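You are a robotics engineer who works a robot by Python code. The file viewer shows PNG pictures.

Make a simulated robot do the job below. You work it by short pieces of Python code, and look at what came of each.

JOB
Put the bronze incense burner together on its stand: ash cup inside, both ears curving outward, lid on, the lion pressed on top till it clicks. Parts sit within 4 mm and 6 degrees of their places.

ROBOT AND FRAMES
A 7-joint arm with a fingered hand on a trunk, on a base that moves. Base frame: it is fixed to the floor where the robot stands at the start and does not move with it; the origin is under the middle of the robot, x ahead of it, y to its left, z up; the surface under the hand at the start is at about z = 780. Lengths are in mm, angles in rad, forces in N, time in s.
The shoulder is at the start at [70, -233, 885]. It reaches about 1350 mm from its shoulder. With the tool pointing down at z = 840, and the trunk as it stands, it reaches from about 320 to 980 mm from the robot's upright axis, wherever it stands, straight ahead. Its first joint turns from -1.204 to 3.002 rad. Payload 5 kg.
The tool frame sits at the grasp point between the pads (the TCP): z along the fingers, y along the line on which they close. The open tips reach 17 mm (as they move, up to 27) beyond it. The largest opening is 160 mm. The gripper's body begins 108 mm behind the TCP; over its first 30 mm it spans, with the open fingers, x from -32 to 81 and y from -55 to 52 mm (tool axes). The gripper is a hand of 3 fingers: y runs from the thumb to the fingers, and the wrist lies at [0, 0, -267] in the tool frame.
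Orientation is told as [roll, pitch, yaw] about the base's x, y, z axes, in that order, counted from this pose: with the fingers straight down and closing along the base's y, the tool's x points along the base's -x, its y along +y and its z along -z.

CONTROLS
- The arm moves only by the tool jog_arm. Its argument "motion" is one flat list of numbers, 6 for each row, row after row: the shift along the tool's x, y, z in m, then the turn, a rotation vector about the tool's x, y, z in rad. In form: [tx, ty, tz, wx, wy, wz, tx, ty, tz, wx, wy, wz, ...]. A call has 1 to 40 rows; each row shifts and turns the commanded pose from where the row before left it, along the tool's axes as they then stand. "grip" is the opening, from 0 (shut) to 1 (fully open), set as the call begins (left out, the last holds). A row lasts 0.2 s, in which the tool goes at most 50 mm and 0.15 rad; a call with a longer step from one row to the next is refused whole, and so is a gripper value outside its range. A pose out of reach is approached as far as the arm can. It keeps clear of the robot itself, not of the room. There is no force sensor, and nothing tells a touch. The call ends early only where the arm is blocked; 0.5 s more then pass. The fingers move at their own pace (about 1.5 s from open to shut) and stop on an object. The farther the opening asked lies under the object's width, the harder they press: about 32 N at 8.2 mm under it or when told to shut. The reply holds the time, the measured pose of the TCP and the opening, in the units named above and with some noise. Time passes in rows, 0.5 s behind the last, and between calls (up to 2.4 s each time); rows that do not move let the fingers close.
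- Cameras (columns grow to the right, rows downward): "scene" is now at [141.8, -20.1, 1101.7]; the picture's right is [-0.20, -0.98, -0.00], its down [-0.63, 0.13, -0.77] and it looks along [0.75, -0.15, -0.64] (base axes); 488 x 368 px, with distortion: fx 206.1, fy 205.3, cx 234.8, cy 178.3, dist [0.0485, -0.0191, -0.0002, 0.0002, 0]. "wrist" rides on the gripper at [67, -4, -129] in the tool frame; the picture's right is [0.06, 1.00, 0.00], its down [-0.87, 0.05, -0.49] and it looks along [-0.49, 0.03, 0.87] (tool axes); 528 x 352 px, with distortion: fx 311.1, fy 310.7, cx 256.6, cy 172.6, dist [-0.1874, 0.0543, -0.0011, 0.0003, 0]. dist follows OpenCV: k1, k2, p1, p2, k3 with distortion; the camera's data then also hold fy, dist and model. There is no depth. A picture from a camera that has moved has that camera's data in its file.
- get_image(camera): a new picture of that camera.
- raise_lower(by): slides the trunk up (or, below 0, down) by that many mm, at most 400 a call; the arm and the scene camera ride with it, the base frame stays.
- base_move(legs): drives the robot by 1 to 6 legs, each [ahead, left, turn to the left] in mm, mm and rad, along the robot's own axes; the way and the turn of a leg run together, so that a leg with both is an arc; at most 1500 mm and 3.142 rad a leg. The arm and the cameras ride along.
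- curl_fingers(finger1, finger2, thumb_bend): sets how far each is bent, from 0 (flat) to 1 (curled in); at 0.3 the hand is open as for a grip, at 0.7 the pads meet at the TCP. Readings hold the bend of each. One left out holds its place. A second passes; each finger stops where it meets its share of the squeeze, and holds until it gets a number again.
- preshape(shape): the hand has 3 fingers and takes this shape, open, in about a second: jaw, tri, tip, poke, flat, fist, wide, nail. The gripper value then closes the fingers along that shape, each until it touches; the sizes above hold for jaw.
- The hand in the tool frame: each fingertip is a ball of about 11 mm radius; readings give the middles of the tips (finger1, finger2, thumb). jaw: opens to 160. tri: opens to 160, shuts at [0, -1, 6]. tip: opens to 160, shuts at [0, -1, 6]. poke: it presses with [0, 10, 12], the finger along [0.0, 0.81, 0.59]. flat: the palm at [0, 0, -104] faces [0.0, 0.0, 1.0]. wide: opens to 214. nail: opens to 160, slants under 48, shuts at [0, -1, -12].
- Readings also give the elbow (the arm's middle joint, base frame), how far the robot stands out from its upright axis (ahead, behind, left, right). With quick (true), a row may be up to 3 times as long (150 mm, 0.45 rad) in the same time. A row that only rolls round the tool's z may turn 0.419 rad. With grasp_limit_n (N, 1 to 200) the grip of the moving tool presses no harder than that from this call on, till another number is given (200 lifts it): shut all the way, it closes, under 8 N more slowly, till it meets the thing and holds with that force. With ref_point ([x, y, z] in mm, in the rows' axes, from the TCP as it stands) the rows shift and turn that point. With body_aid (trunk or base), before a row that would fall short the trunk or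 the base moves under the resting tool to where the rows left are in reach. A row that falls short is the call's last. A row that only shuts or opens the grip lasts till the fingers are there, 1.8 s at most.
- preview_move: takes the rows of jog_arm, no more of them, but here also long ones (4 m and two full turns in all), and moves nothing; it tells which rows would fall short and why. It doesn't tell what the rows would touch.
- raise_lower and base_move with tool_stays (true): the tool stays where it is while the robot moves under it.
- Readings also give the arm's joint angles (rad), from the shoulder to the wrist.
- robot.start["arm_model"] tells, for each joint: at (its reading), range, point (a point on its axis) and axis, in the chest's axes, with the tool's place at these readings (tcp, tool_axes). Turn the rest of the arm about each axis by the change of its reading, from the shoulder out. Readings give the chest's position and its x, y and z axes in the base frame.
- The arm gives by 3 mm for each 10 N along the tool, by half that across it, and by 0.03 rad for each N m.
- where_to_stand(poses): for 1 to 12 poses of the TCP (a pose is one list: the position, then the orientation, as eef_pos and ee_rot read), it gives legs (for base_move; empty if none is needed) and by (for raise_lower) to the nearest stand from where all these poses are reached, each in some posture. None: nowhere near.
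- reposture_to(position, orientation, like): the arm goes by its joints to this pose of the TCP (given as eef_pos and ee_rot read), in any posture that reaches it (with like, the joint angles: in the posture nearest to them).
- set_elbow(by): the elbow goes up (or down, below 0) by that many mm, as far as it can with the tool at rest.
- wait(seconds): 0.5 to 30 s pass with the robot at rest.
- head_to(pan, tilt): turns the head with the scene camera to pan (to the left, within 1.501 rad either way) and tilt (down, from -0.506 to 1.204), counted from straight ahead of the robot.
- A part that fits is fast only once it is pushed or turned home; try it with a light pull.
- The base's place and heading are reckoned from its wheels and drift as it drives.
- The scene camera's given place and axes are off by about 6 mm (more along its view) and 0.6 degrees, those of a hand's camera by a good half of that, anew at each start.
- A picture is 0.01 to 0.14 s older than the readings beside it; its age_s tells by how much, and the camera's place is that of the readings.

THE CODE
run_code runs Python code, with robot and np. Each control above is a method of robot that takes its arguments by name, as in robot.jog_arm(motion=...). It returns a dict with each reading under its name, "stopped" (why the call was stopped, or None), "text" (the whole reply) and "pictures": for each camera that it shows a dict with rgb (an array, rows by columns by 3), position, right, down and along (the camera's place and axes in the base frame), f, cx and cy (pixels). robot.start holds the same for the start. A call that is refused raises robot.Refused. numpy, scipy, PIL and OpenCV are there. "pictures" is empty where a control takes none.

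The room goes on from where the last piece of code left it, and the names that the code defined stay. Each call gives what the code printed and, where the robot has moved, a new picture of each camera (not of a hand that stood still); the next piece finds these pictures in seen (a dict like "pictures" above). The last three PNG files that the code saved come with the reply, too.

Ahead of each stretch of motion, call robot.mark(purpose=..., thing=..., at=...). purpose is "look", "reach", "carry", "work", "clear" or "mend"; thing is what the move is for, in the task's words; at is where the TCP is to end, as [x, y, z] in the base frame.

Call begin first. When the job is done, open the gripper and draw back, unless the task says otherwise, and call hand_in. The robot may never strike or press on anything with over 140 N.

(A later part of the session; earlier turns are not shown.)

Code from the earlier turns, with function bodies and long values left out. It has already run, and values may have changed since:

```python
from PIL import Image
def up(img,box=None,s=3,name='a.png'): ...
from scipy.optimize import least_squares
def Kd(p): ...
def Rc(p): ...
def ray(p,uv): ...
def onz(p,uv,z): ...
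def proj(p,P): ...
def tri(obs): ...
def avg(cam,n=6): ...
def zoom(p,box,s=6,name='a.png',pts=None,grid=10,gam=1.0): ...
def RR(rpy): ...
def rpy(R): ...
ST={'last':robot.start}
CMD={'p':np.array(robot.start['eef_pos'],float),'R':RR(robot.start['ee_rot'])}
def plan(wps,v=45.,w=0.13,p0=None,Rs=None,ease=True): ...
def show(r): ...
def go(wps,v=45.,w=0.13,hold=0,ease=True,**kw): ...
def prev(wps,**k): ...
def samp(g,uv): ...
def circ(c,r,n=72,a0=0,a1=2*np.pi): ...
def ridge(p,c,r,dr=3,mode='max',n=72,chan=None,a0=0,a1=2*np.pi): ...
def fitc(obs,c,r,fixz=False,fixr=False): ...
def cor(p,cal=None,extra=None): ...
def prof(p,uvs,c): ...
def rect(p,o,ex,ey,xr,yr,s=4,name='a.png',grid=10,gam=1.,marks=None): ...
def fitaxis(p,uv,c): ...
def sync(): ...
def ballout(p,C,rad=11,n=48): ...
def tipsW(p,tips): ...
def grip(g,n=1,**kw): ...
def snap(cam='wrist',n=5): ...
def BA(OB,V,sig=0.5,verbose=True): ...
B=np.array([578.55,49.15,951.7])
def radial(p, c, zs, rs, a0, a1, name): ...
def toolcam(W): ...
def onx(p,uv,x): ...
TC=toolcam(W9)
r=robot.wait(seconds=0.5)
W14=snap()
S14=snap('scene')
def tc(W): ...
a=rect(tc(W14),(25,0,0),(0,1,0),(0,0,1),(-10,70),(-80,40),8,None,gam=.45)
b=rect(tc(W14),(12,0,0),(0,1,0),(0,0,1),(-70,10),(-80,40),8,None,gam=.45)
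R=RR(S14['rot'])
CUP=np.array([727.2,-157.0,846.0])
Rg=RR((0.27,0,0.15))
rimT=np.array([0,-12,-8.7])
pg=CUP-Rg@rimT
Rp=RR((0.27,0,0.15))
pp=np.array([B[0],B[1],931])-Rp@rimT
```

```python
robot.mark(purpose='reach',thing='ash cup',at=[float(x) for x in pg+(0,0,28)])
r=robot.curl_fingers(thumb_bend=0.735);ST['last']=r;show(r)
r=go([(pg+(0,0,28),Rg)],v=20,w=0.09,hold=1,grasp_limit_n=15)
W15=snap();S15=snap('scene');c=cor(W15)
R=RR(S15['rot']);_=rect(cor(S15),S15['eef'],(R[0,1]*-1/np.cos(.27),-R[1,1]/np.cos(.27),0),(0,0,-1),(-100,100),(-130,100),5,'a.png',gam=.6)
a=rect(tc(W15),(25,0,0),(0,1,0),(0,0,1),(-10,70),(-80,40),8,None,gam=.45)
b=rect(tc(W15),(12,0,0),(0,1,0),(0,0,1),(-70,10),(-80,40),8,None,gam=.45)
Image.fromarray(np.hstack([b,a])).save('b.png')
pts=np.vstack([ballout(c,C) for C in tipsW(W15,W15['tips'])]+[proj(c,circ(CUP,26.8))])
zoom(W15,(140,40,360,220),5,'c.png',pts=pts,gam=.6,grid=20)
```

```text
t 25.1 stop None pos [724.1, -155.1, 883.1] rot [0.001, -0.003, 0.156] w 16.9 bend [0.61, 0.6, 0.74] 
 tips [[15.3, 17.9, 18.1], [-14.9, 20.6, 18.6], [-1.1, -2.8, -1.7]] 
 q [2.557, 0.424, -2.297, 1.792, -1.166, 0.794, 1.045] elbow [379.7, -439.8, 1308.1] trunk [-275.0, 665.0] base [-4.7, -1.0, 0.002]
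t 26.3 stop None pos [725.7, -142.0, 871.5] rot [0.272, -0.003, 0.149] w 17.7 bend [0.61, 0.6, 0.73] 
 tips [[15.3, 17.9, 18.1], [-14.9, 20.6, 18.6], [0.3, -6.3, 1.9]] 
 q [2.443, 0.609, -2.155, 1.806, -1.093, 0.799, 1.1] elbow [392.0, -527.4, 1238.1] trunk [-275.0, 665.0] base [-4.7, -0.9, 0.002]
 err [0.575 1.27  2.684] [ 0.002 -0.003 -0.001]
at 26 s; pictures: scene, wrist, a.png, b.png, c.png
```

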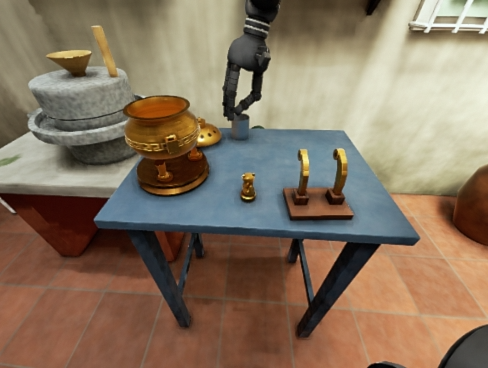

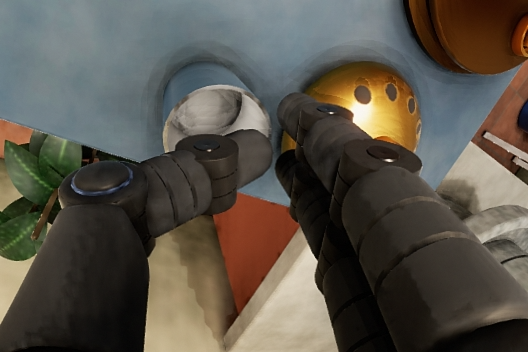

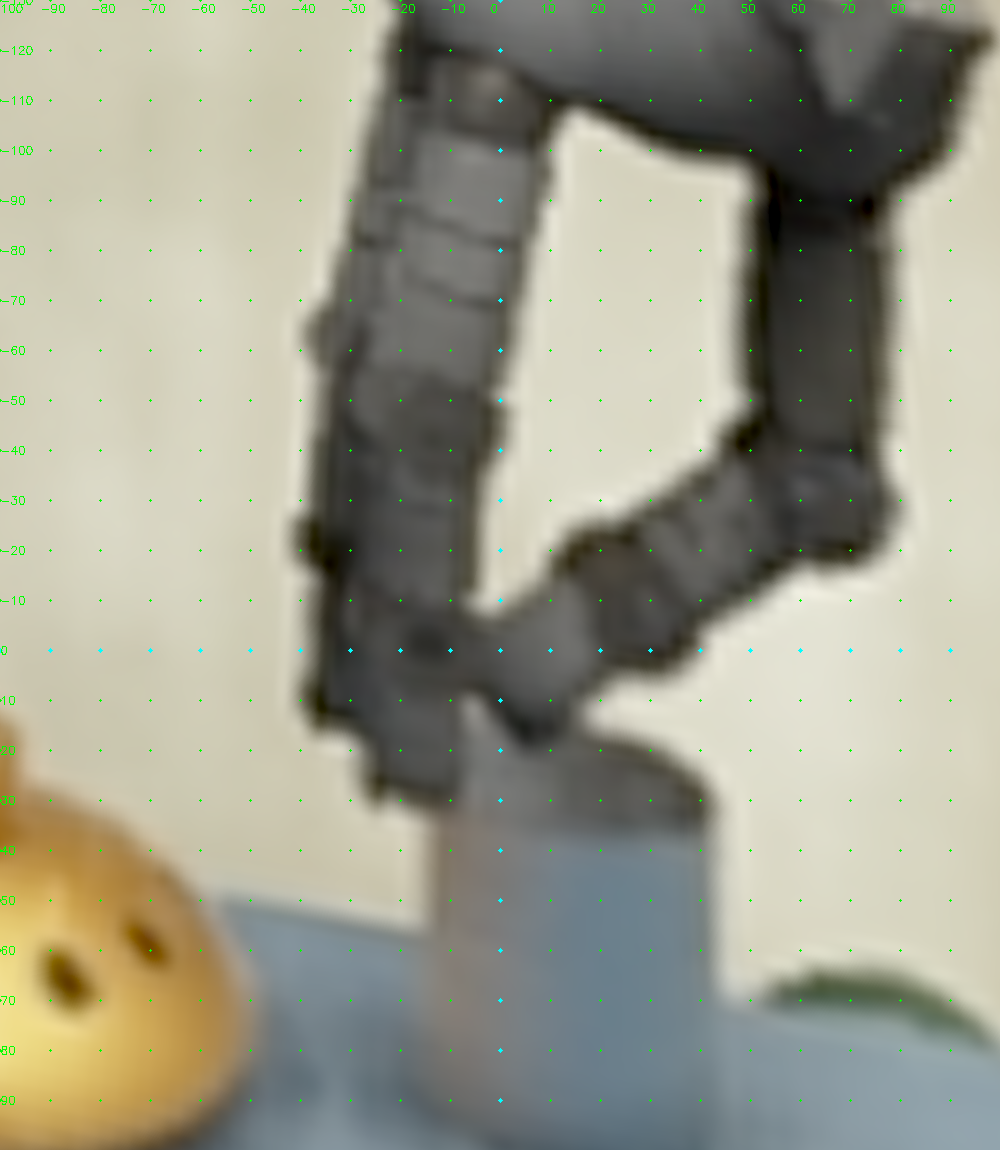

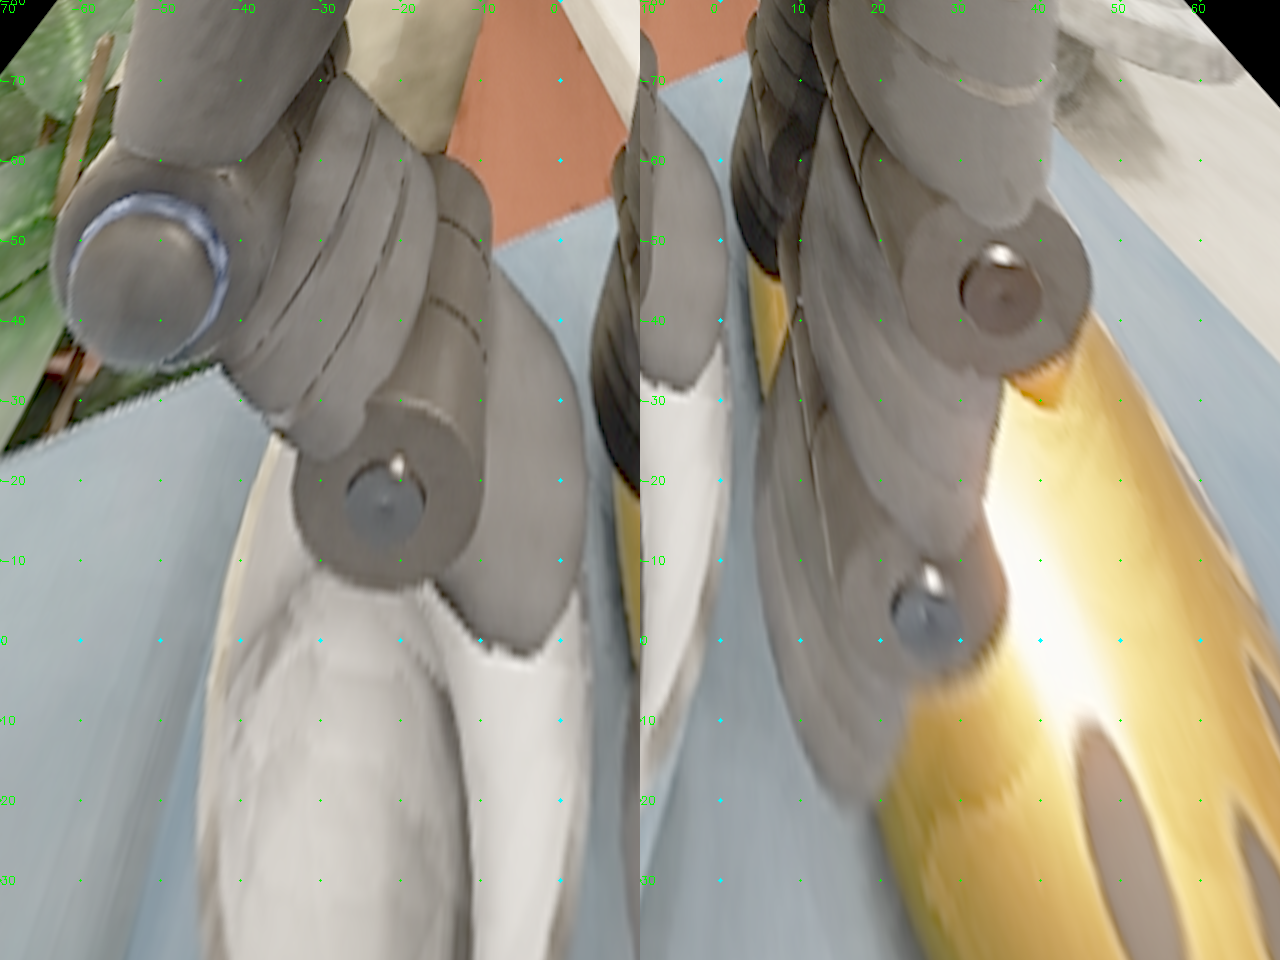

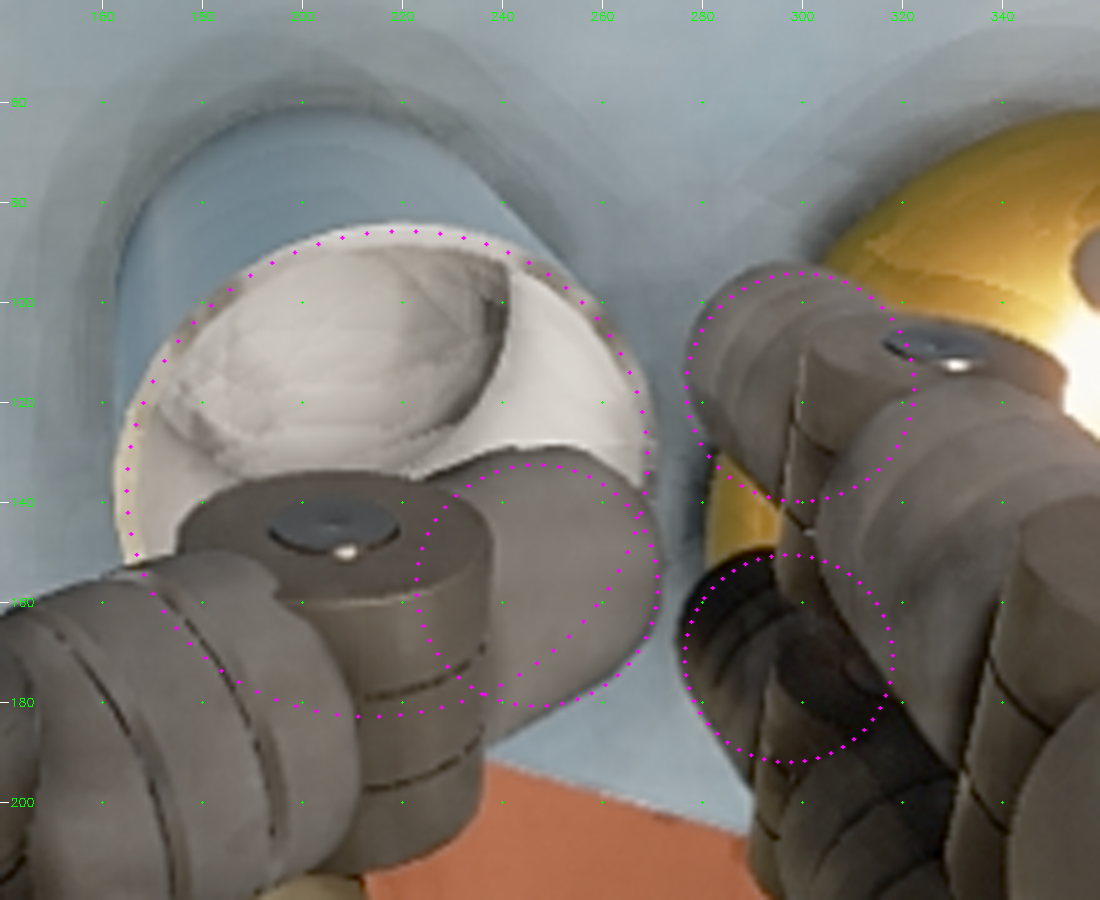

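```python
robot.mark(purpose='reach',thing='ash cup',at=[725.3,-143,843.5])
r=go([(CMD['p']+(-0.4,-1.0,-27.5),None)],v=12,hold=1)
W16=snap();c=cor(W16)
e=ridge(c,CUP,26.8,4,a0=2.0,a1=4.9);print('cup',fitc([(c,e)],CUP,26.8,fixz=True))
print(tipsW(W16,W16['tips'])-CUP)
```

```text
t 27.5 stop None pos [724.4, -141.6, 843.8] rot [0.272, -0.004, 0.149] w 17.7 bend [0.61, 0.6, 0.73] 
 tips [[15.3, 17.9, 18.1], [-14.9, 20.6, 18.6], [0.3, -6.3, 1.9]] 
 q [2.409, 0.627, -2.15, 1.834, -1.075, 0.754, 1.112] elbow [401.6, -538.5, 1221.5] trunk [-275.0, 665.0] base [-4.7, -1.0, 0.002]
 err [-0.325  2.67   2.484] [ 0.003 -0.004 -0.001]
cup (array([ 724.036, -159.63 ,  847.088,   22.792]), np.float64(0.6199205763838762))
[[-21.162  34.996 -14.887]
 [  8.296  42.184 -14.522]
 [ -2.258   9.861  -5.724]]
at 28 s; pictures: scene, wrist
```

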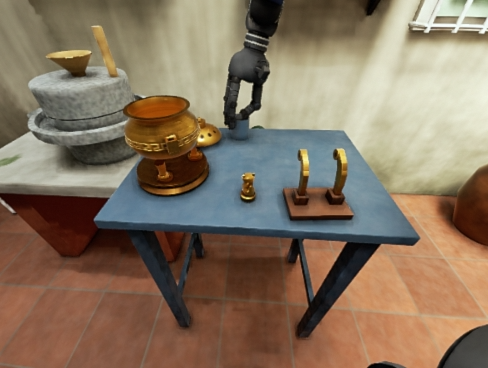

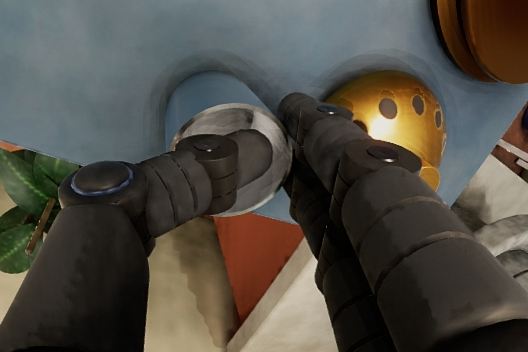

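```python
r=robot.preshape(shape='flat');ST['last']=r;show(r)
W17=snap();S17=snap('scene');c=cor(W17)
R=RR(S17['rot']);_=rect(cor(S17),S17['eef'],(R[0,1]*-1/np.cos(.27),-R[1,1]/np.cos(.27),0),(0,0,-1),(-100,100),(-130,100),5,'a.png',gam=.6)
pts=np.vstack([ballout(c,C) for C in tipsW(W17,W17['tips'])]+[proj(c,circ(CUP,26.8))])
zoom(W17,(140,50,360,230),5,'c.png',pts=pts,gam=.6,grid=20)
print(tipsW(W17,W17['tips'])-CUP)
```

```text
t 28.4 stop None pos [724.5, -141.7, 843.7] rot [0.272, -0.003, 0.149] w 0.0 bend [0.52, 0.51, 0.19] 
 tips [[15.3, 37.9, 20.3], [-14.8, 39.1, 19.8], [0.0, 24.2, 3.2]] 
 q [2.409, 0.625, -2.152, 1.833, -1.075, 0.754, 1.112] elbow [402.0, -535.2, 1221.8] trunk [-275.0, 665.0] base [-4.7, -1.0, 0.002]
[[-24.032  54.528 -11.717]
 [  5.581  60.007 -10.823]
 [ -6.298  39.201   1.119]]
at 28 s; pictures: scene, wrist, a.png, c.png
```

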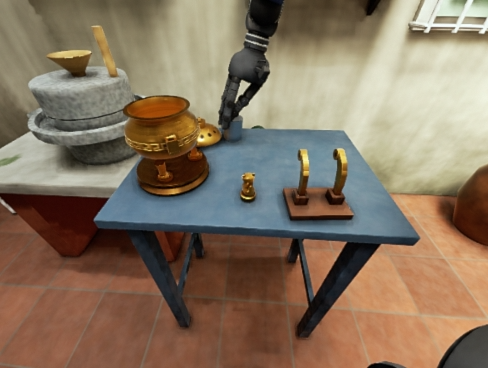

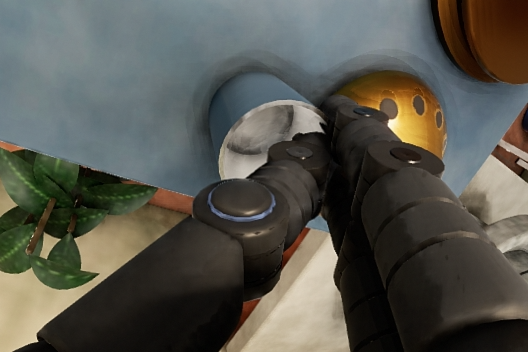

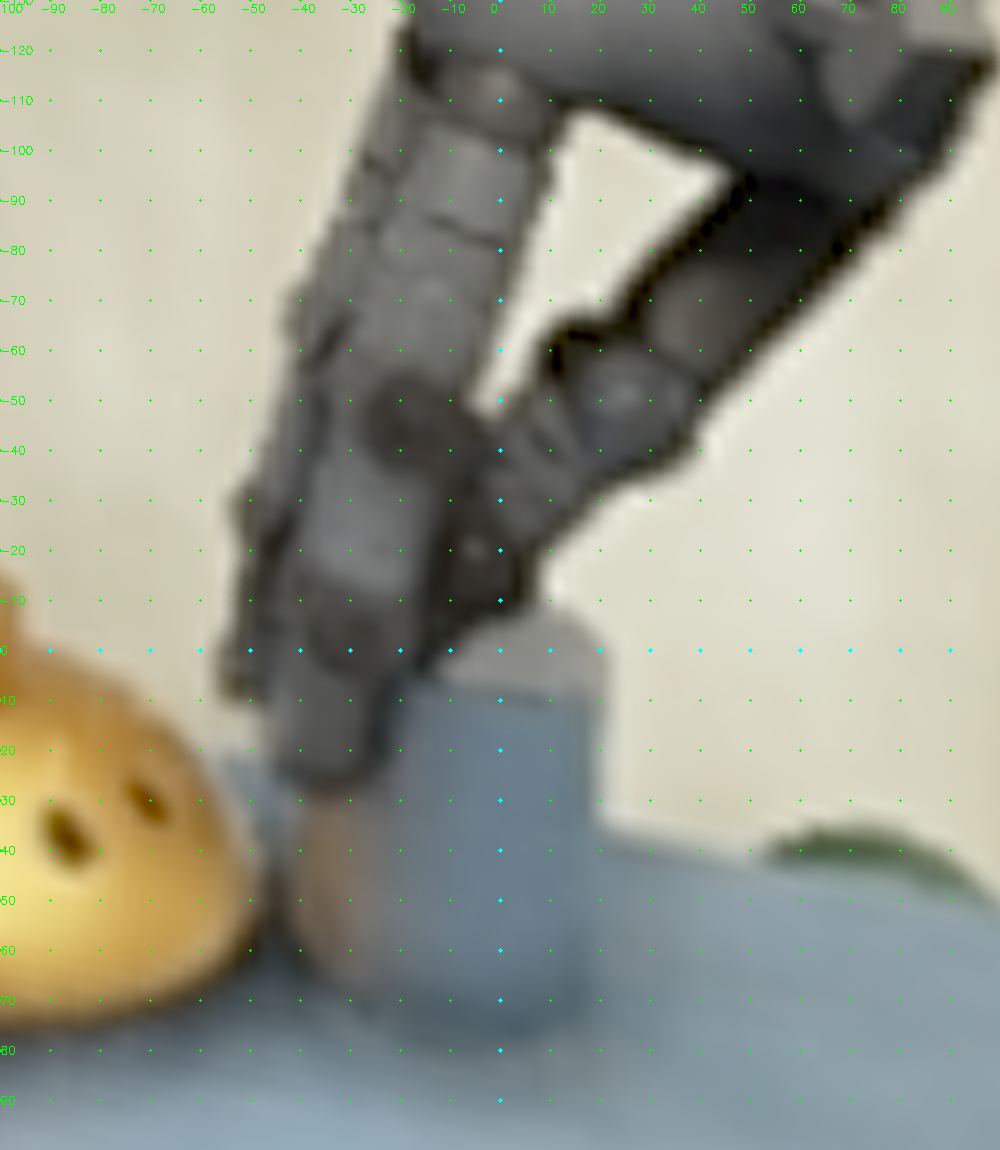

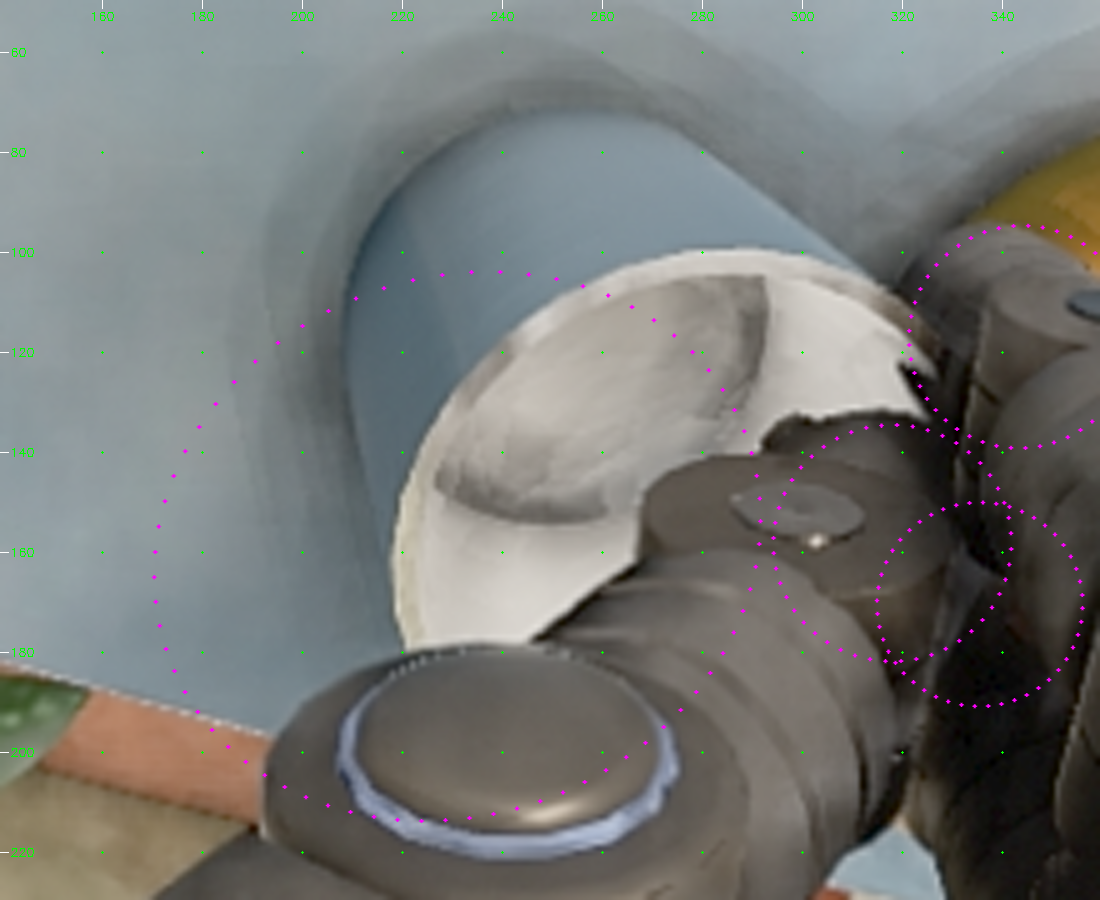

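```python
robot.mark(purpose='carry',thing='ash cup',at=[725,-148,850])
r=go([(CMD['p']+(0.8,-6,6),None)],v=5,hold=2)
W18=snap();S18=snap('scene');c=cor(W18)
R=RR(S18['rot']);_=rect(cor(S18),S18['eef'],(R[0,1]*-1/np.cos(.27),-R[1,1]/np.cos(.27),0),(0,0,-1),(-100,100),(-130,100),5,'a.png',gam=.6)
pts=np.vstack([ballout(c,C) for C in tipsW(W18,W18['tips'])])
zoom(W18,(170,50,390,230),5,'c.png',pts=pts,gam=.6,grid=20)
```

```text
t 29.9 stop None pos [725.4, -148.6, 846.9] rot [0.272, -0.004, 0.149] w 0.0 bend [0.54, 0.54, 0.19] 
 tips [[15.0, 33.6, 20.3], [-14.8, 34.9, 19.7], [-0.2, 21.3, 4.5]] 
 q [2.417, 0.632, -2.155, 1.829, -1.086, 0.763, 1.1] elbow [395.2, -540.8, 1225.4] trunk [-275.0, 665.0] base [-4.7, -1.0, 0.002]
 err [-0.125  1.67  -0.416] [ 0.003 -0.004 -0.001]
at 30 s; pictures: scene, wrist, a.png, c.png
```

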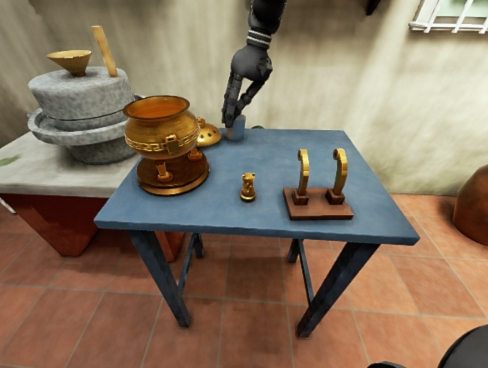

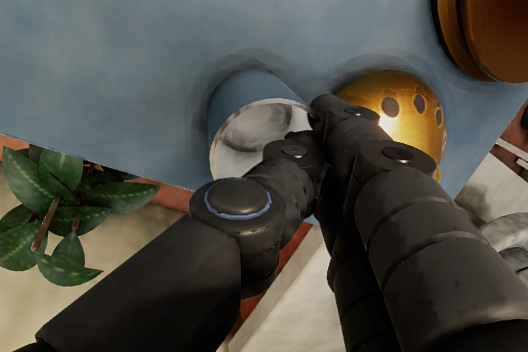

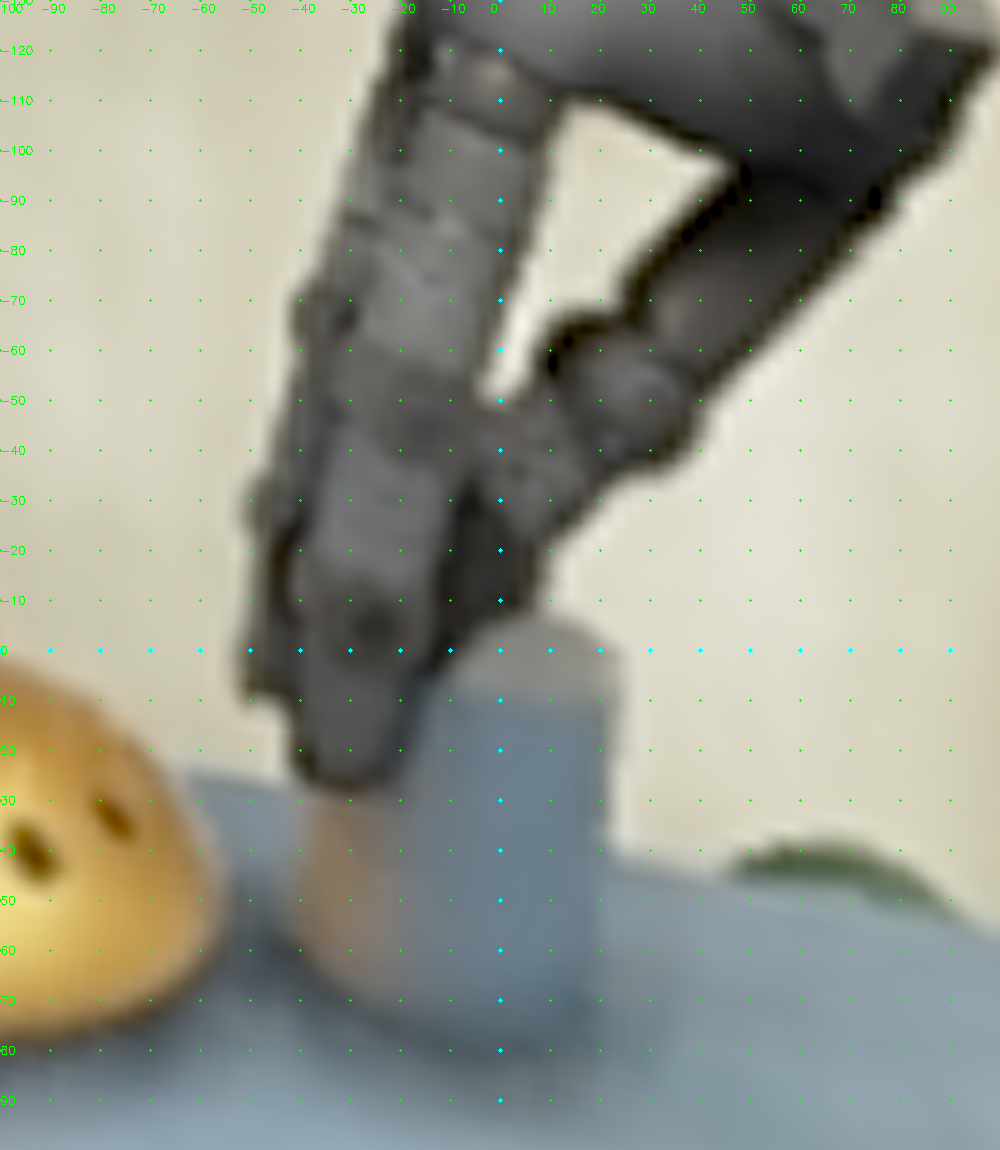

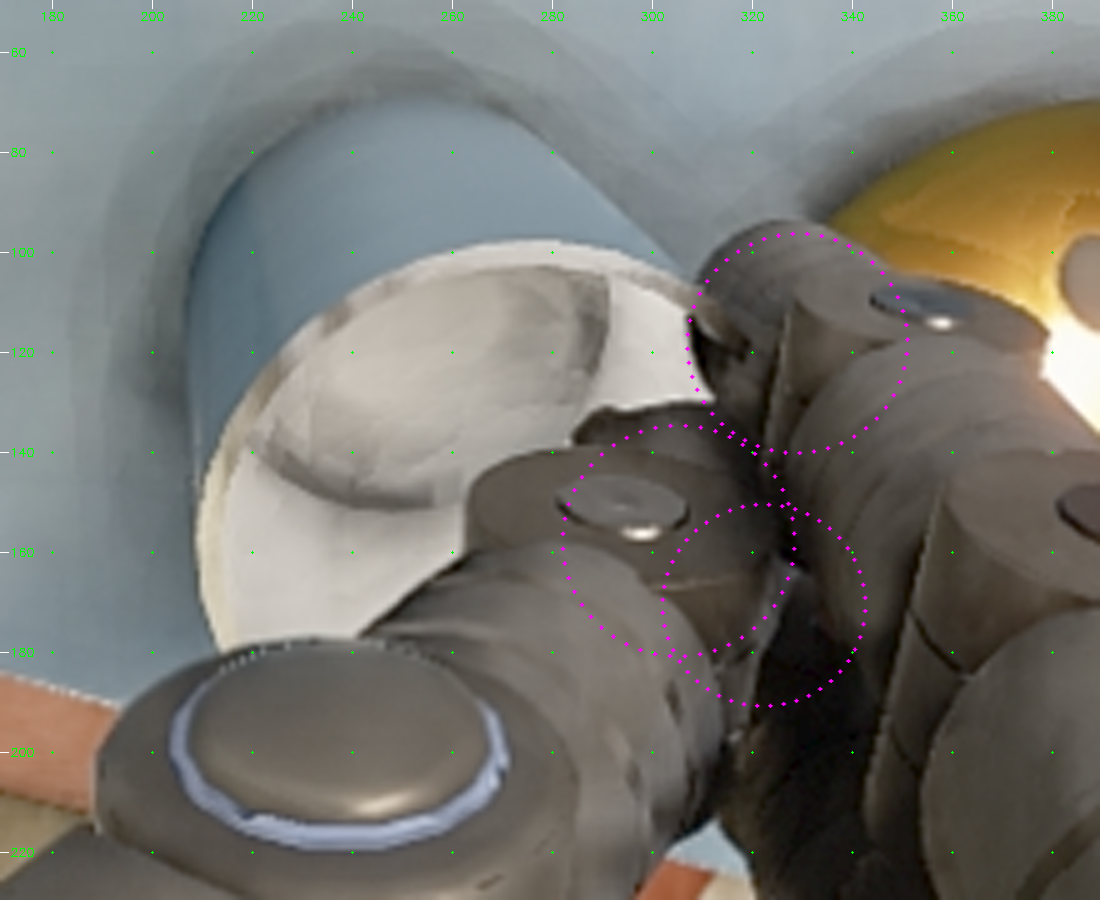

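```python
def px(pts,box,s): return np.array(pts,float)/s+np.array(box[:2])+.5/s-.5
def cupfit(cam,outer,inner,bottom,side,x0,extra=None):
    o=np.array(cam['position'])
    def f(x):
        top=x[:3];n=np.array([x[3],x[4],x0[5]]);n/=np.linalg.norm(n)   # n: from rim to bottom
        res=[]
        for uv,R_,h in((outer,28,0),(inner,25.6,0),(bottom,27.7,68)):
            if len(uv)==0: continue
            rr=ray(cam,uv);C=top+n*h;P=o+rr*(((C-o)@n)/(rr@n))[:,None];res.append(np.linalg.norm(P-C,axis=1)-R_)
        if len(side):
            rr=ray(cam,side);m=np.cross(rr,n);m/=np.linalg.norm(m,axis=1)[:,None];res.append(abs(m@(top-o))-28)
        return np.concatenate(res)
    s=least_squares(f,x0[:5],loss='soft_l1',f_scale=.3);n=np.array([s.x[3],s.x[4],x0[5]]);n/=np.linalg.norm(n)
    return s.x[:3],n,np.abs(s.fun).mean()
bx=(170,50);P_=lambda a:px(a,bx,5)
top,n,res=cupfit(TC,P_([(540,240),(450,252),(380,278),(300,330),(240,398),(205,480),(196,540),(205,610),(620,252),(680,278)]),P_([(540,264),(450,275),(380,305),(300,358),(250,425),(222,520),(230,610),(660,292)]),P_([(420,96),(350,107),(280,145),(225,200),(192,275),(480,106),(530,135)]),P_([(188,340),(192,450),(600,195),(680,262)]),np.array([0,8,-3,0,-.15,1.]))
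print(top,n,res,np.degrees(np.arctan2(n[1],n[2])))
R=RR(W18['rot']);tw=W18['eef']+R@top;nw=R@n;print(tw,nw,'bottom',tw+68*nw,'lowest',(tw+68*nw)[2]-28*np.hypot(nw[0],nw[1]))
for t in W18['tips']:
    d=np.array(t)-top;print('depth',d@n,'radius',np.linalg.norm(d-(d@n)*n))
def cyl(top,n,R_=28,H=68,k=48):
    a=np.cross(n,(1,0,0));a/=np.linalg.norm(a);b=np.cross(n,a);t=np.linspace(0,2*np.pi,k,endpoint=False);ring=R_*(np.outer(np.cos(t),a)+np.outer(np.sin(t),b))
    return np.vstack([top+ring,top+H*n+ring])
zoom(W18,(170,50,390,230),5,'c.png',pts=proj(TC,cyl(top,n)),gam=.6,grid=20)
zoom(S18,(210,100,260,150),16,'a.png',pts=proj(cor(S18),cyl(tw,nw)),gam=.6)
```

```text
[-0.016  5.134 -2.31 ] [-0.024 -0.149  0.988] 0.1997063336261864 -8.597427161255967
[ 724.759 -144.323  850.504] [ 0.01   0.124 -0.992] bottom [ 725.429 -135.861  783.036] lowest 779.5407694010428
depth 17.731090896453054 radius 35.10856044549256
depth 17.66610515580839 radius 35.73422201757846
depth 4.319884726986916 radius 17.00263883639351
at 30 s; pictures: c.png, a.png
```

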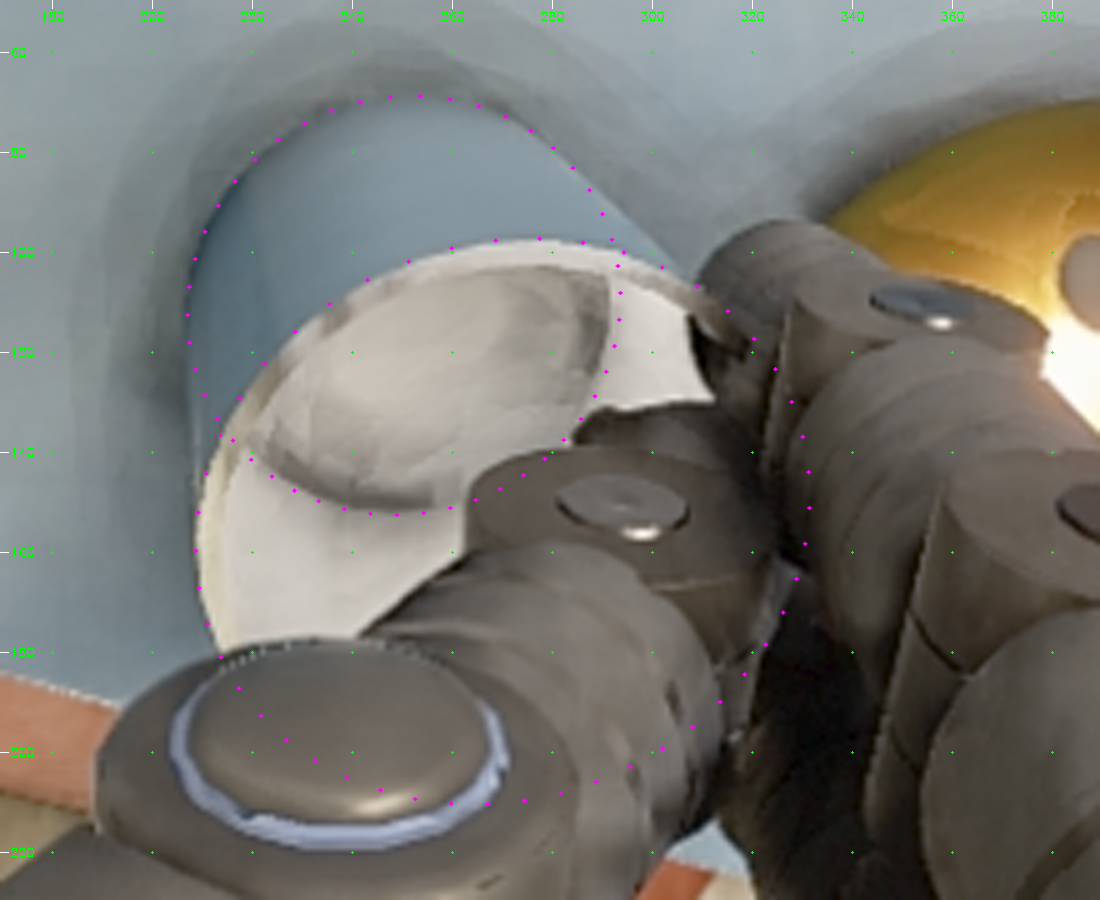

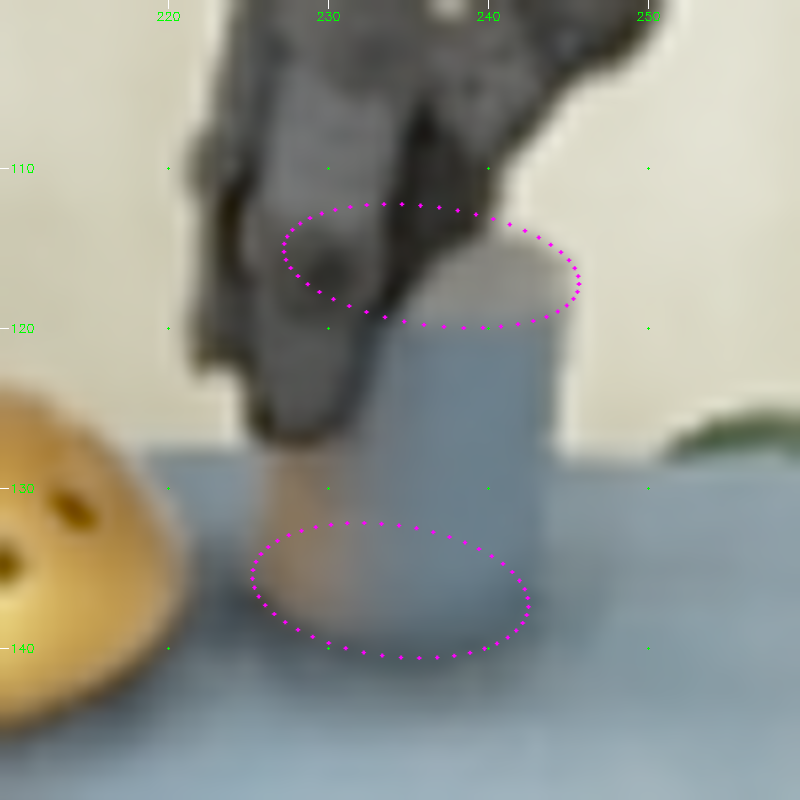

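```python
robot.mark(purpose='mend',thing='ash cup (pinch too hard; ease it on the table)',at=[725,-148,845])
r=go([(CMD['p']+(0,0,-2.0),None)],v=5)
r=robot.curl_fingers(thumb_bend=0.74);ST['last']=r;show(r)
W19=snap();S19=snap('scene');c=cor(W19)
R=RR(S19['rot']);_=rect(cor(S19),S19['eef'],(R[0,1]*-1/np.cos(.27),-R[1,1]/np.cos(.27),0),(0,0,-1),(-100,100),(-130,100),5,'a.png',gam=.6)
pts=np.vstack([ballout(c,C) for C in tipsW(W19,W19['tips'])])
zoom(W19,(140,50,360,230),5,'c.png',pts=pts,gam=.6,grid=20)
```

```text
t 30.6 stop None pos [725.1, -150.0, 847.2] rot [0.272, -0.003, 0.149] w 0.0 bend [0.54, 0.54, 0.19] 
 tips [[15.0, 33.6, 20.3], [-14.8, 34.9, 19.7], [-0.2, 21.3, 4.5]] 
 q [2.416, 0.634, -2.155, 1.831, -1.084, 0.761, 1.098] elbow [398.6, -542.2, 1221.7] trunk [-275.0, 665.0] base [-4.7, -1.0, 0.002]
 err [-0.425  0.27   1.884] [ 0.002 -0.003 -0.001]
t 31.6 stop None pos [724.7, -149.7, 847.7] rot [0.272, -0.003, 0.149] w 6.5 bend [0.61, 0.61, 0.19] 
 tips [[14.9, 17.5, 17.2], [-15.6, 18.8, 19.0], [-0.2, 4.2, 11.3]] 
 q [2.416, 0.632, -2.155, 1.829, -1.086, 0.761, 1.098] elbow [398.6, -542.2, 1221.7] trunk [-275.0, 665.0] base [-4.7, -1.0, 0.002]
at 32 s; pictures: scene, wrist, a.png, c.png
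```

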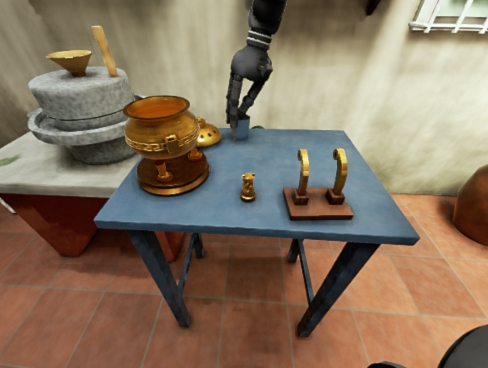

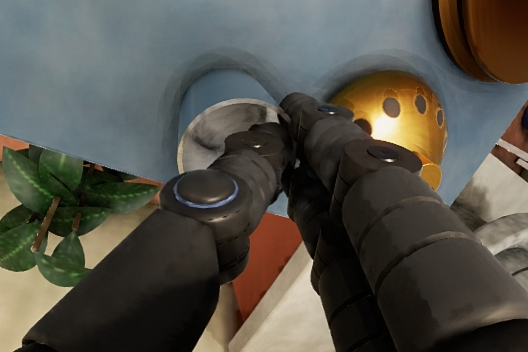

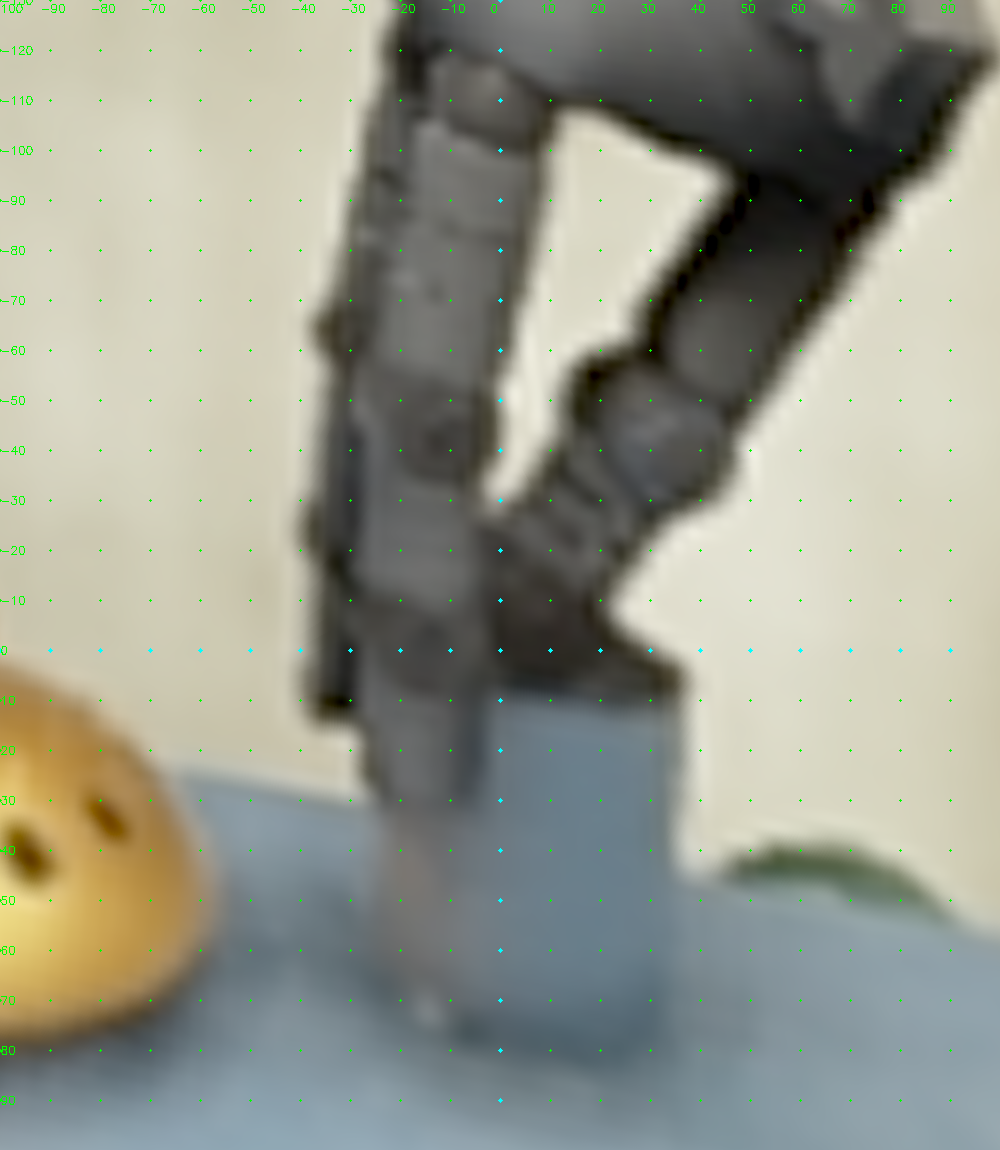

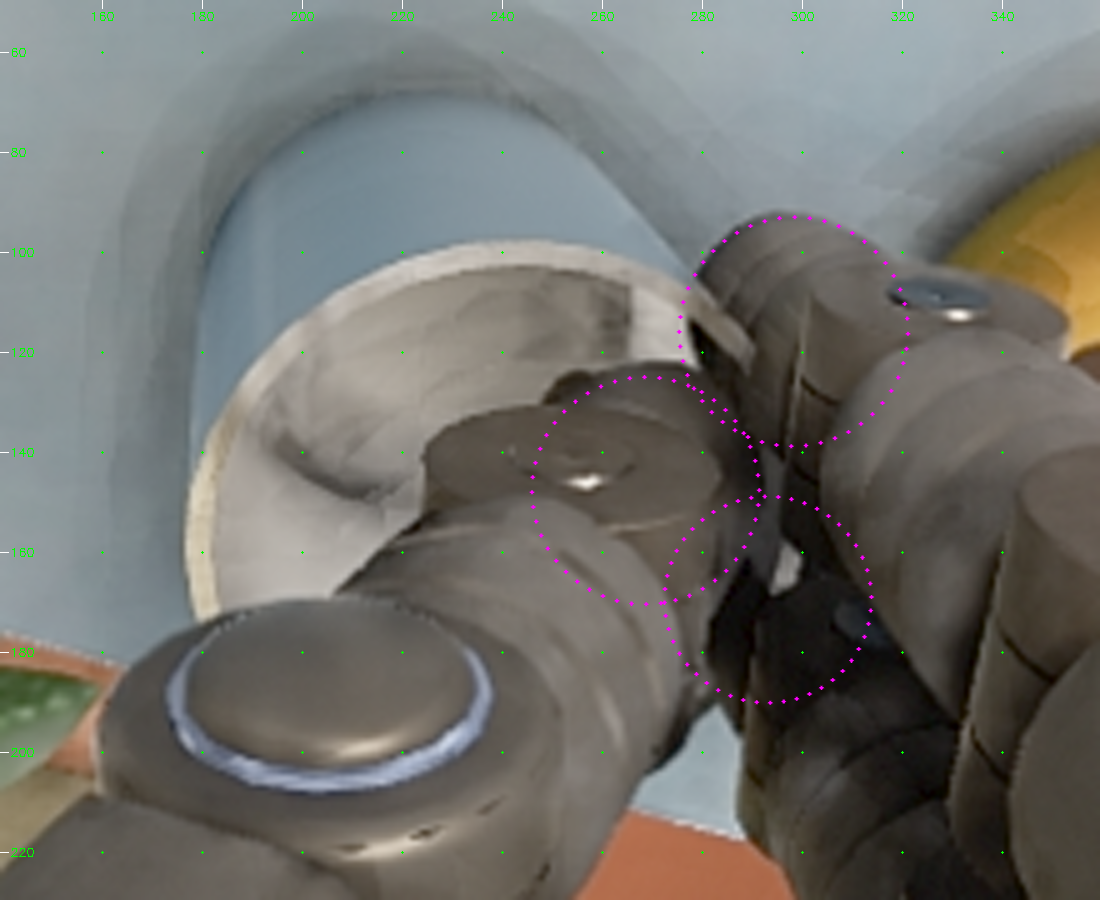

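```python
r=robot.wait(seconds=0.8);ST['last']=r;show(r)
W20=snap();S20=snap('scene');c=cor(W20)
pts=np.vstack([ballout(c,C) for C in tipsW(W20,W20['tips'])])
zoom(W20,(140,50,360,230),5,'c.png',pts=pts,gam=.6,grid=20)
```

```text
t 32.4 stop None pos [724.7, -149.8, 847.4] rot [0.272, -0.003, 0.149] w 6.5 bend [0.62, 0.62, 0.21] 
 tips [[15.1, 16.3, 18.2], [-14.9, 17.0, 17.8], [-1.1, 1.7, 13.5]] 
 q [2.416, 0.632, -2.155, 1.829, -1.086, 0.761, 1.098] elbow [398.6, -542.2, 1221.7] trunk [-275.0, 665.0] base [-4.7, -1.0, 0.002]
at 32 s; pictures: scene, wrist, c.png
```

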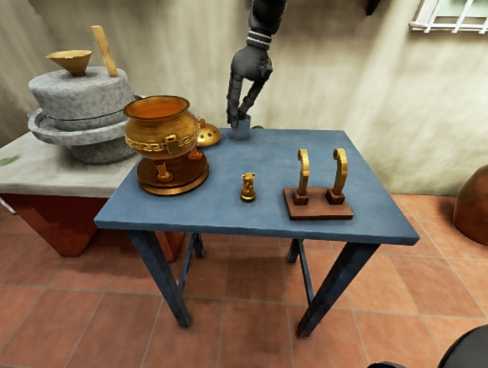

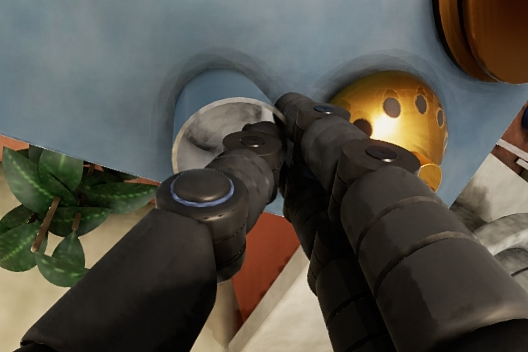

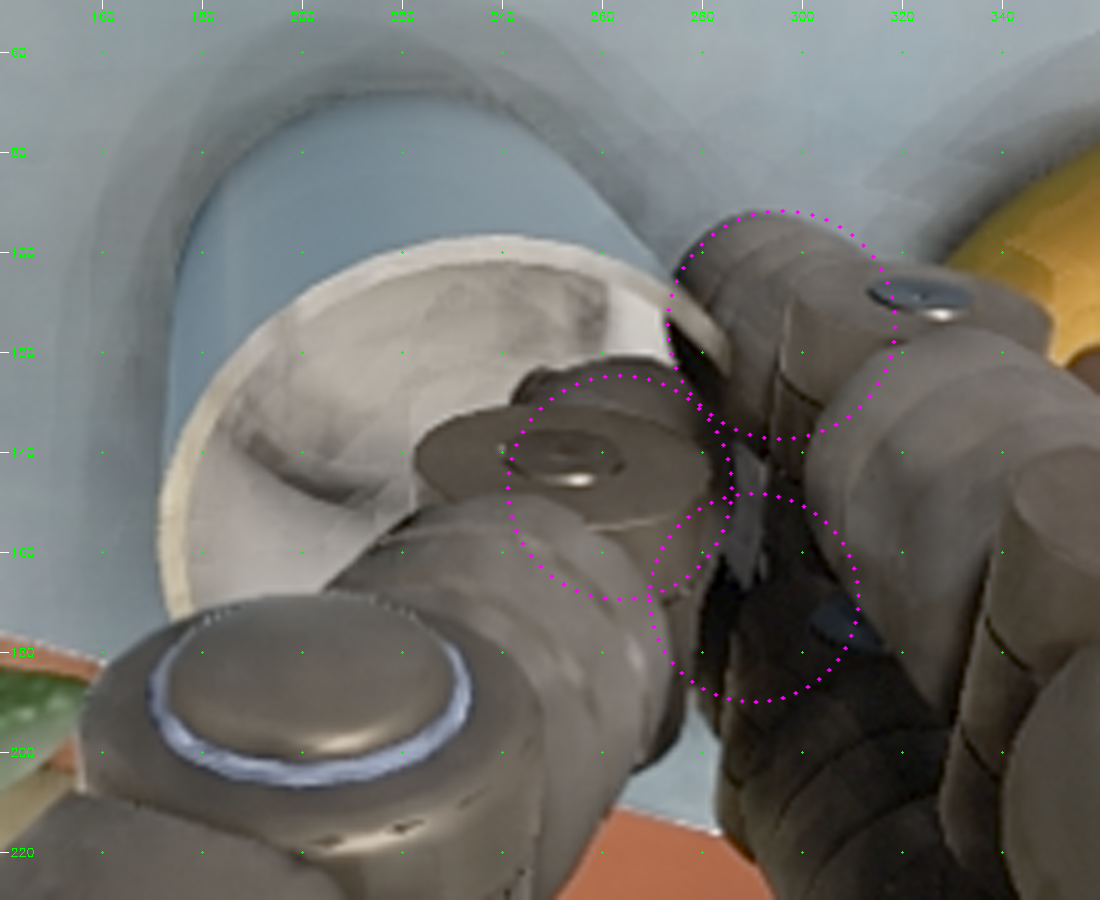

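```python
r=robot.wait(seconds=1.5);ST['last']=r;show(r)
W21=snap();S21=snap('scene');c=cor(W21)
pts=np.vstack([ballout(c,C) for C in tipsW(W21,W21['tips'])])
zoom(W21,(140,50,360,230),5,'c.png',pts=pts,gam=.6,grid=20)
```

```text
t 33.9 stop None pos [724.7, -149.8, 847.4] rot [0.272, -0.003, 0.149] w 6.5 bend [0.62, 0.62, 0.21] 
 tips [[15.1, 16.3, 18.2], [-15.4, 15.6, 18.3], [-1.1, 1.7, 13.5]] 
 q [2.416, 0.632, -2.155, 1.829, -1.086, 0.761, 1.098] elbow [398.6, -542.2, 1221.7] trunk [-275.0, 665.0] base [-4.7, -1.0, 0.002]
at 34 s; pictures: scene, wrist, c.png
```

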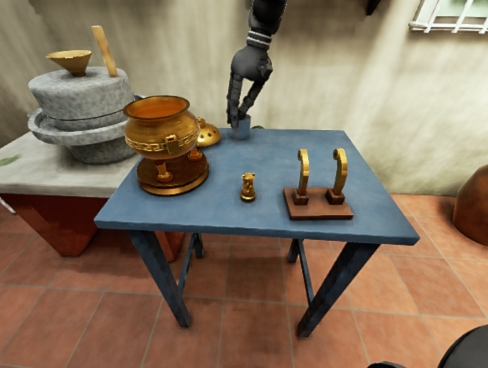

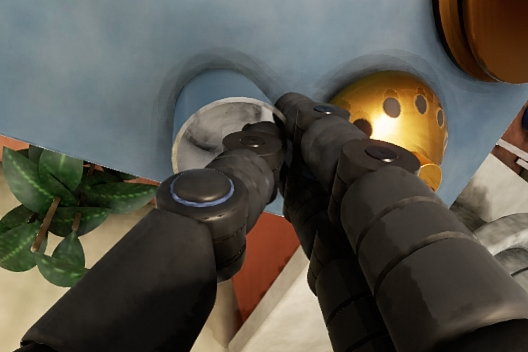

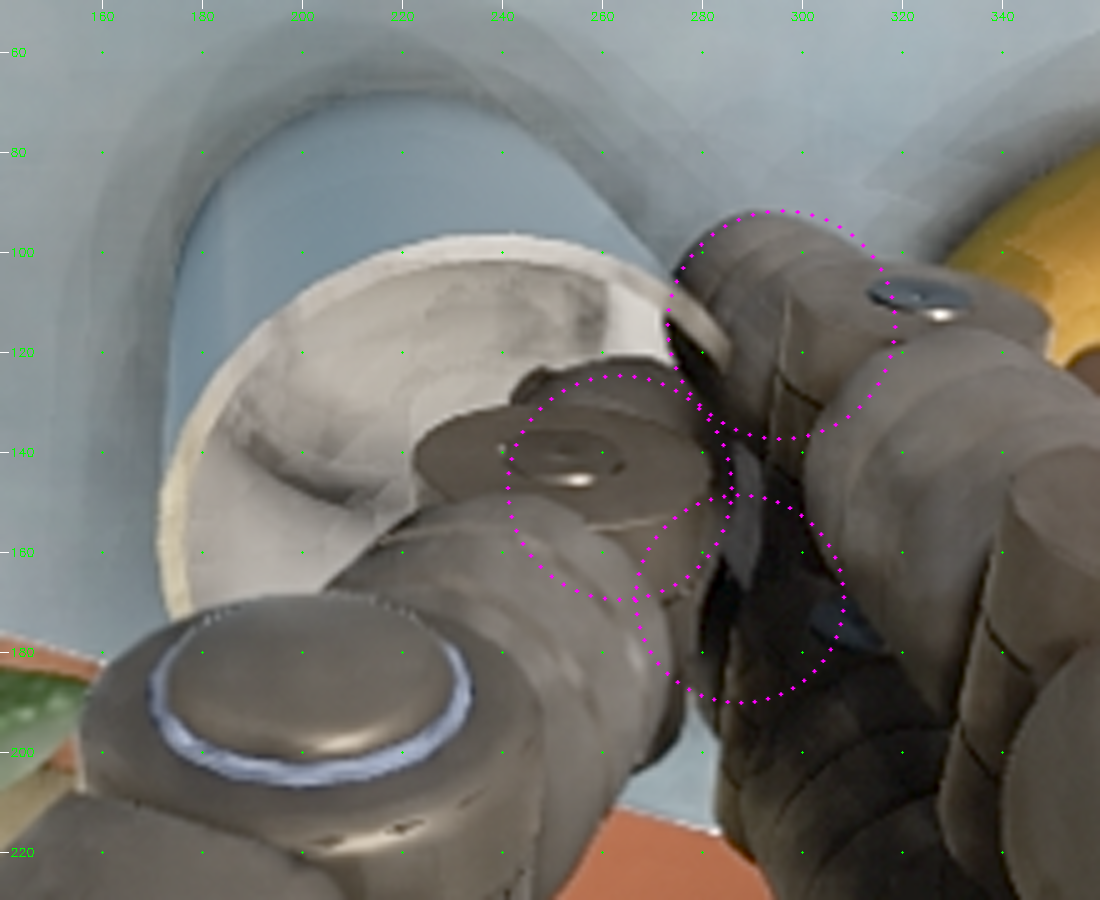

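```python
robot.mark(purpose='carry',thing='ash cup',at=[722,-150,872])
r=go([(CMD['p']+(-3,0,27),None)],v=12,hold=1)
W22=snap();S22=snap('scene');c=cor(W22)
R=RR(S22['rot']);_=rect(cor(S22),S22['eef'],(R[0,1]*-1/np.cos(.27),-R[1,1]/np.cos(.27),0),(0,0,-1),(-100,100),(-130,120),4,'a.png',gam=.6)
zoom(W22,(140,50,360,230),5,'c.png',gam=.6,grid=20)
```

```text
t 35.0 stop None pos [721.8, -149.7, 873.4] rot [0.274, -0.004, 0.149] w 6.5 bend [0.62, 0.62, 0.21] 
 tips [[15.1, 16.3, 18.2], [-15.4, 15.6, 18.3], [-1.1, 1.7, 13.5]] 
 q [2.449, 0.621, -2.155, 1.81, -1.103, 0.801, 1.089] elbow [388.6, -536.5, 1240.3] trunk [-275.0, 665.0] base [-4.7, -1.0, 0.002]
 err [-0.725  0.57   1.084] [ 0.005 -0.003 -0.001]
at 35 s; pictures: scene, wrist, a.png, c.png
```

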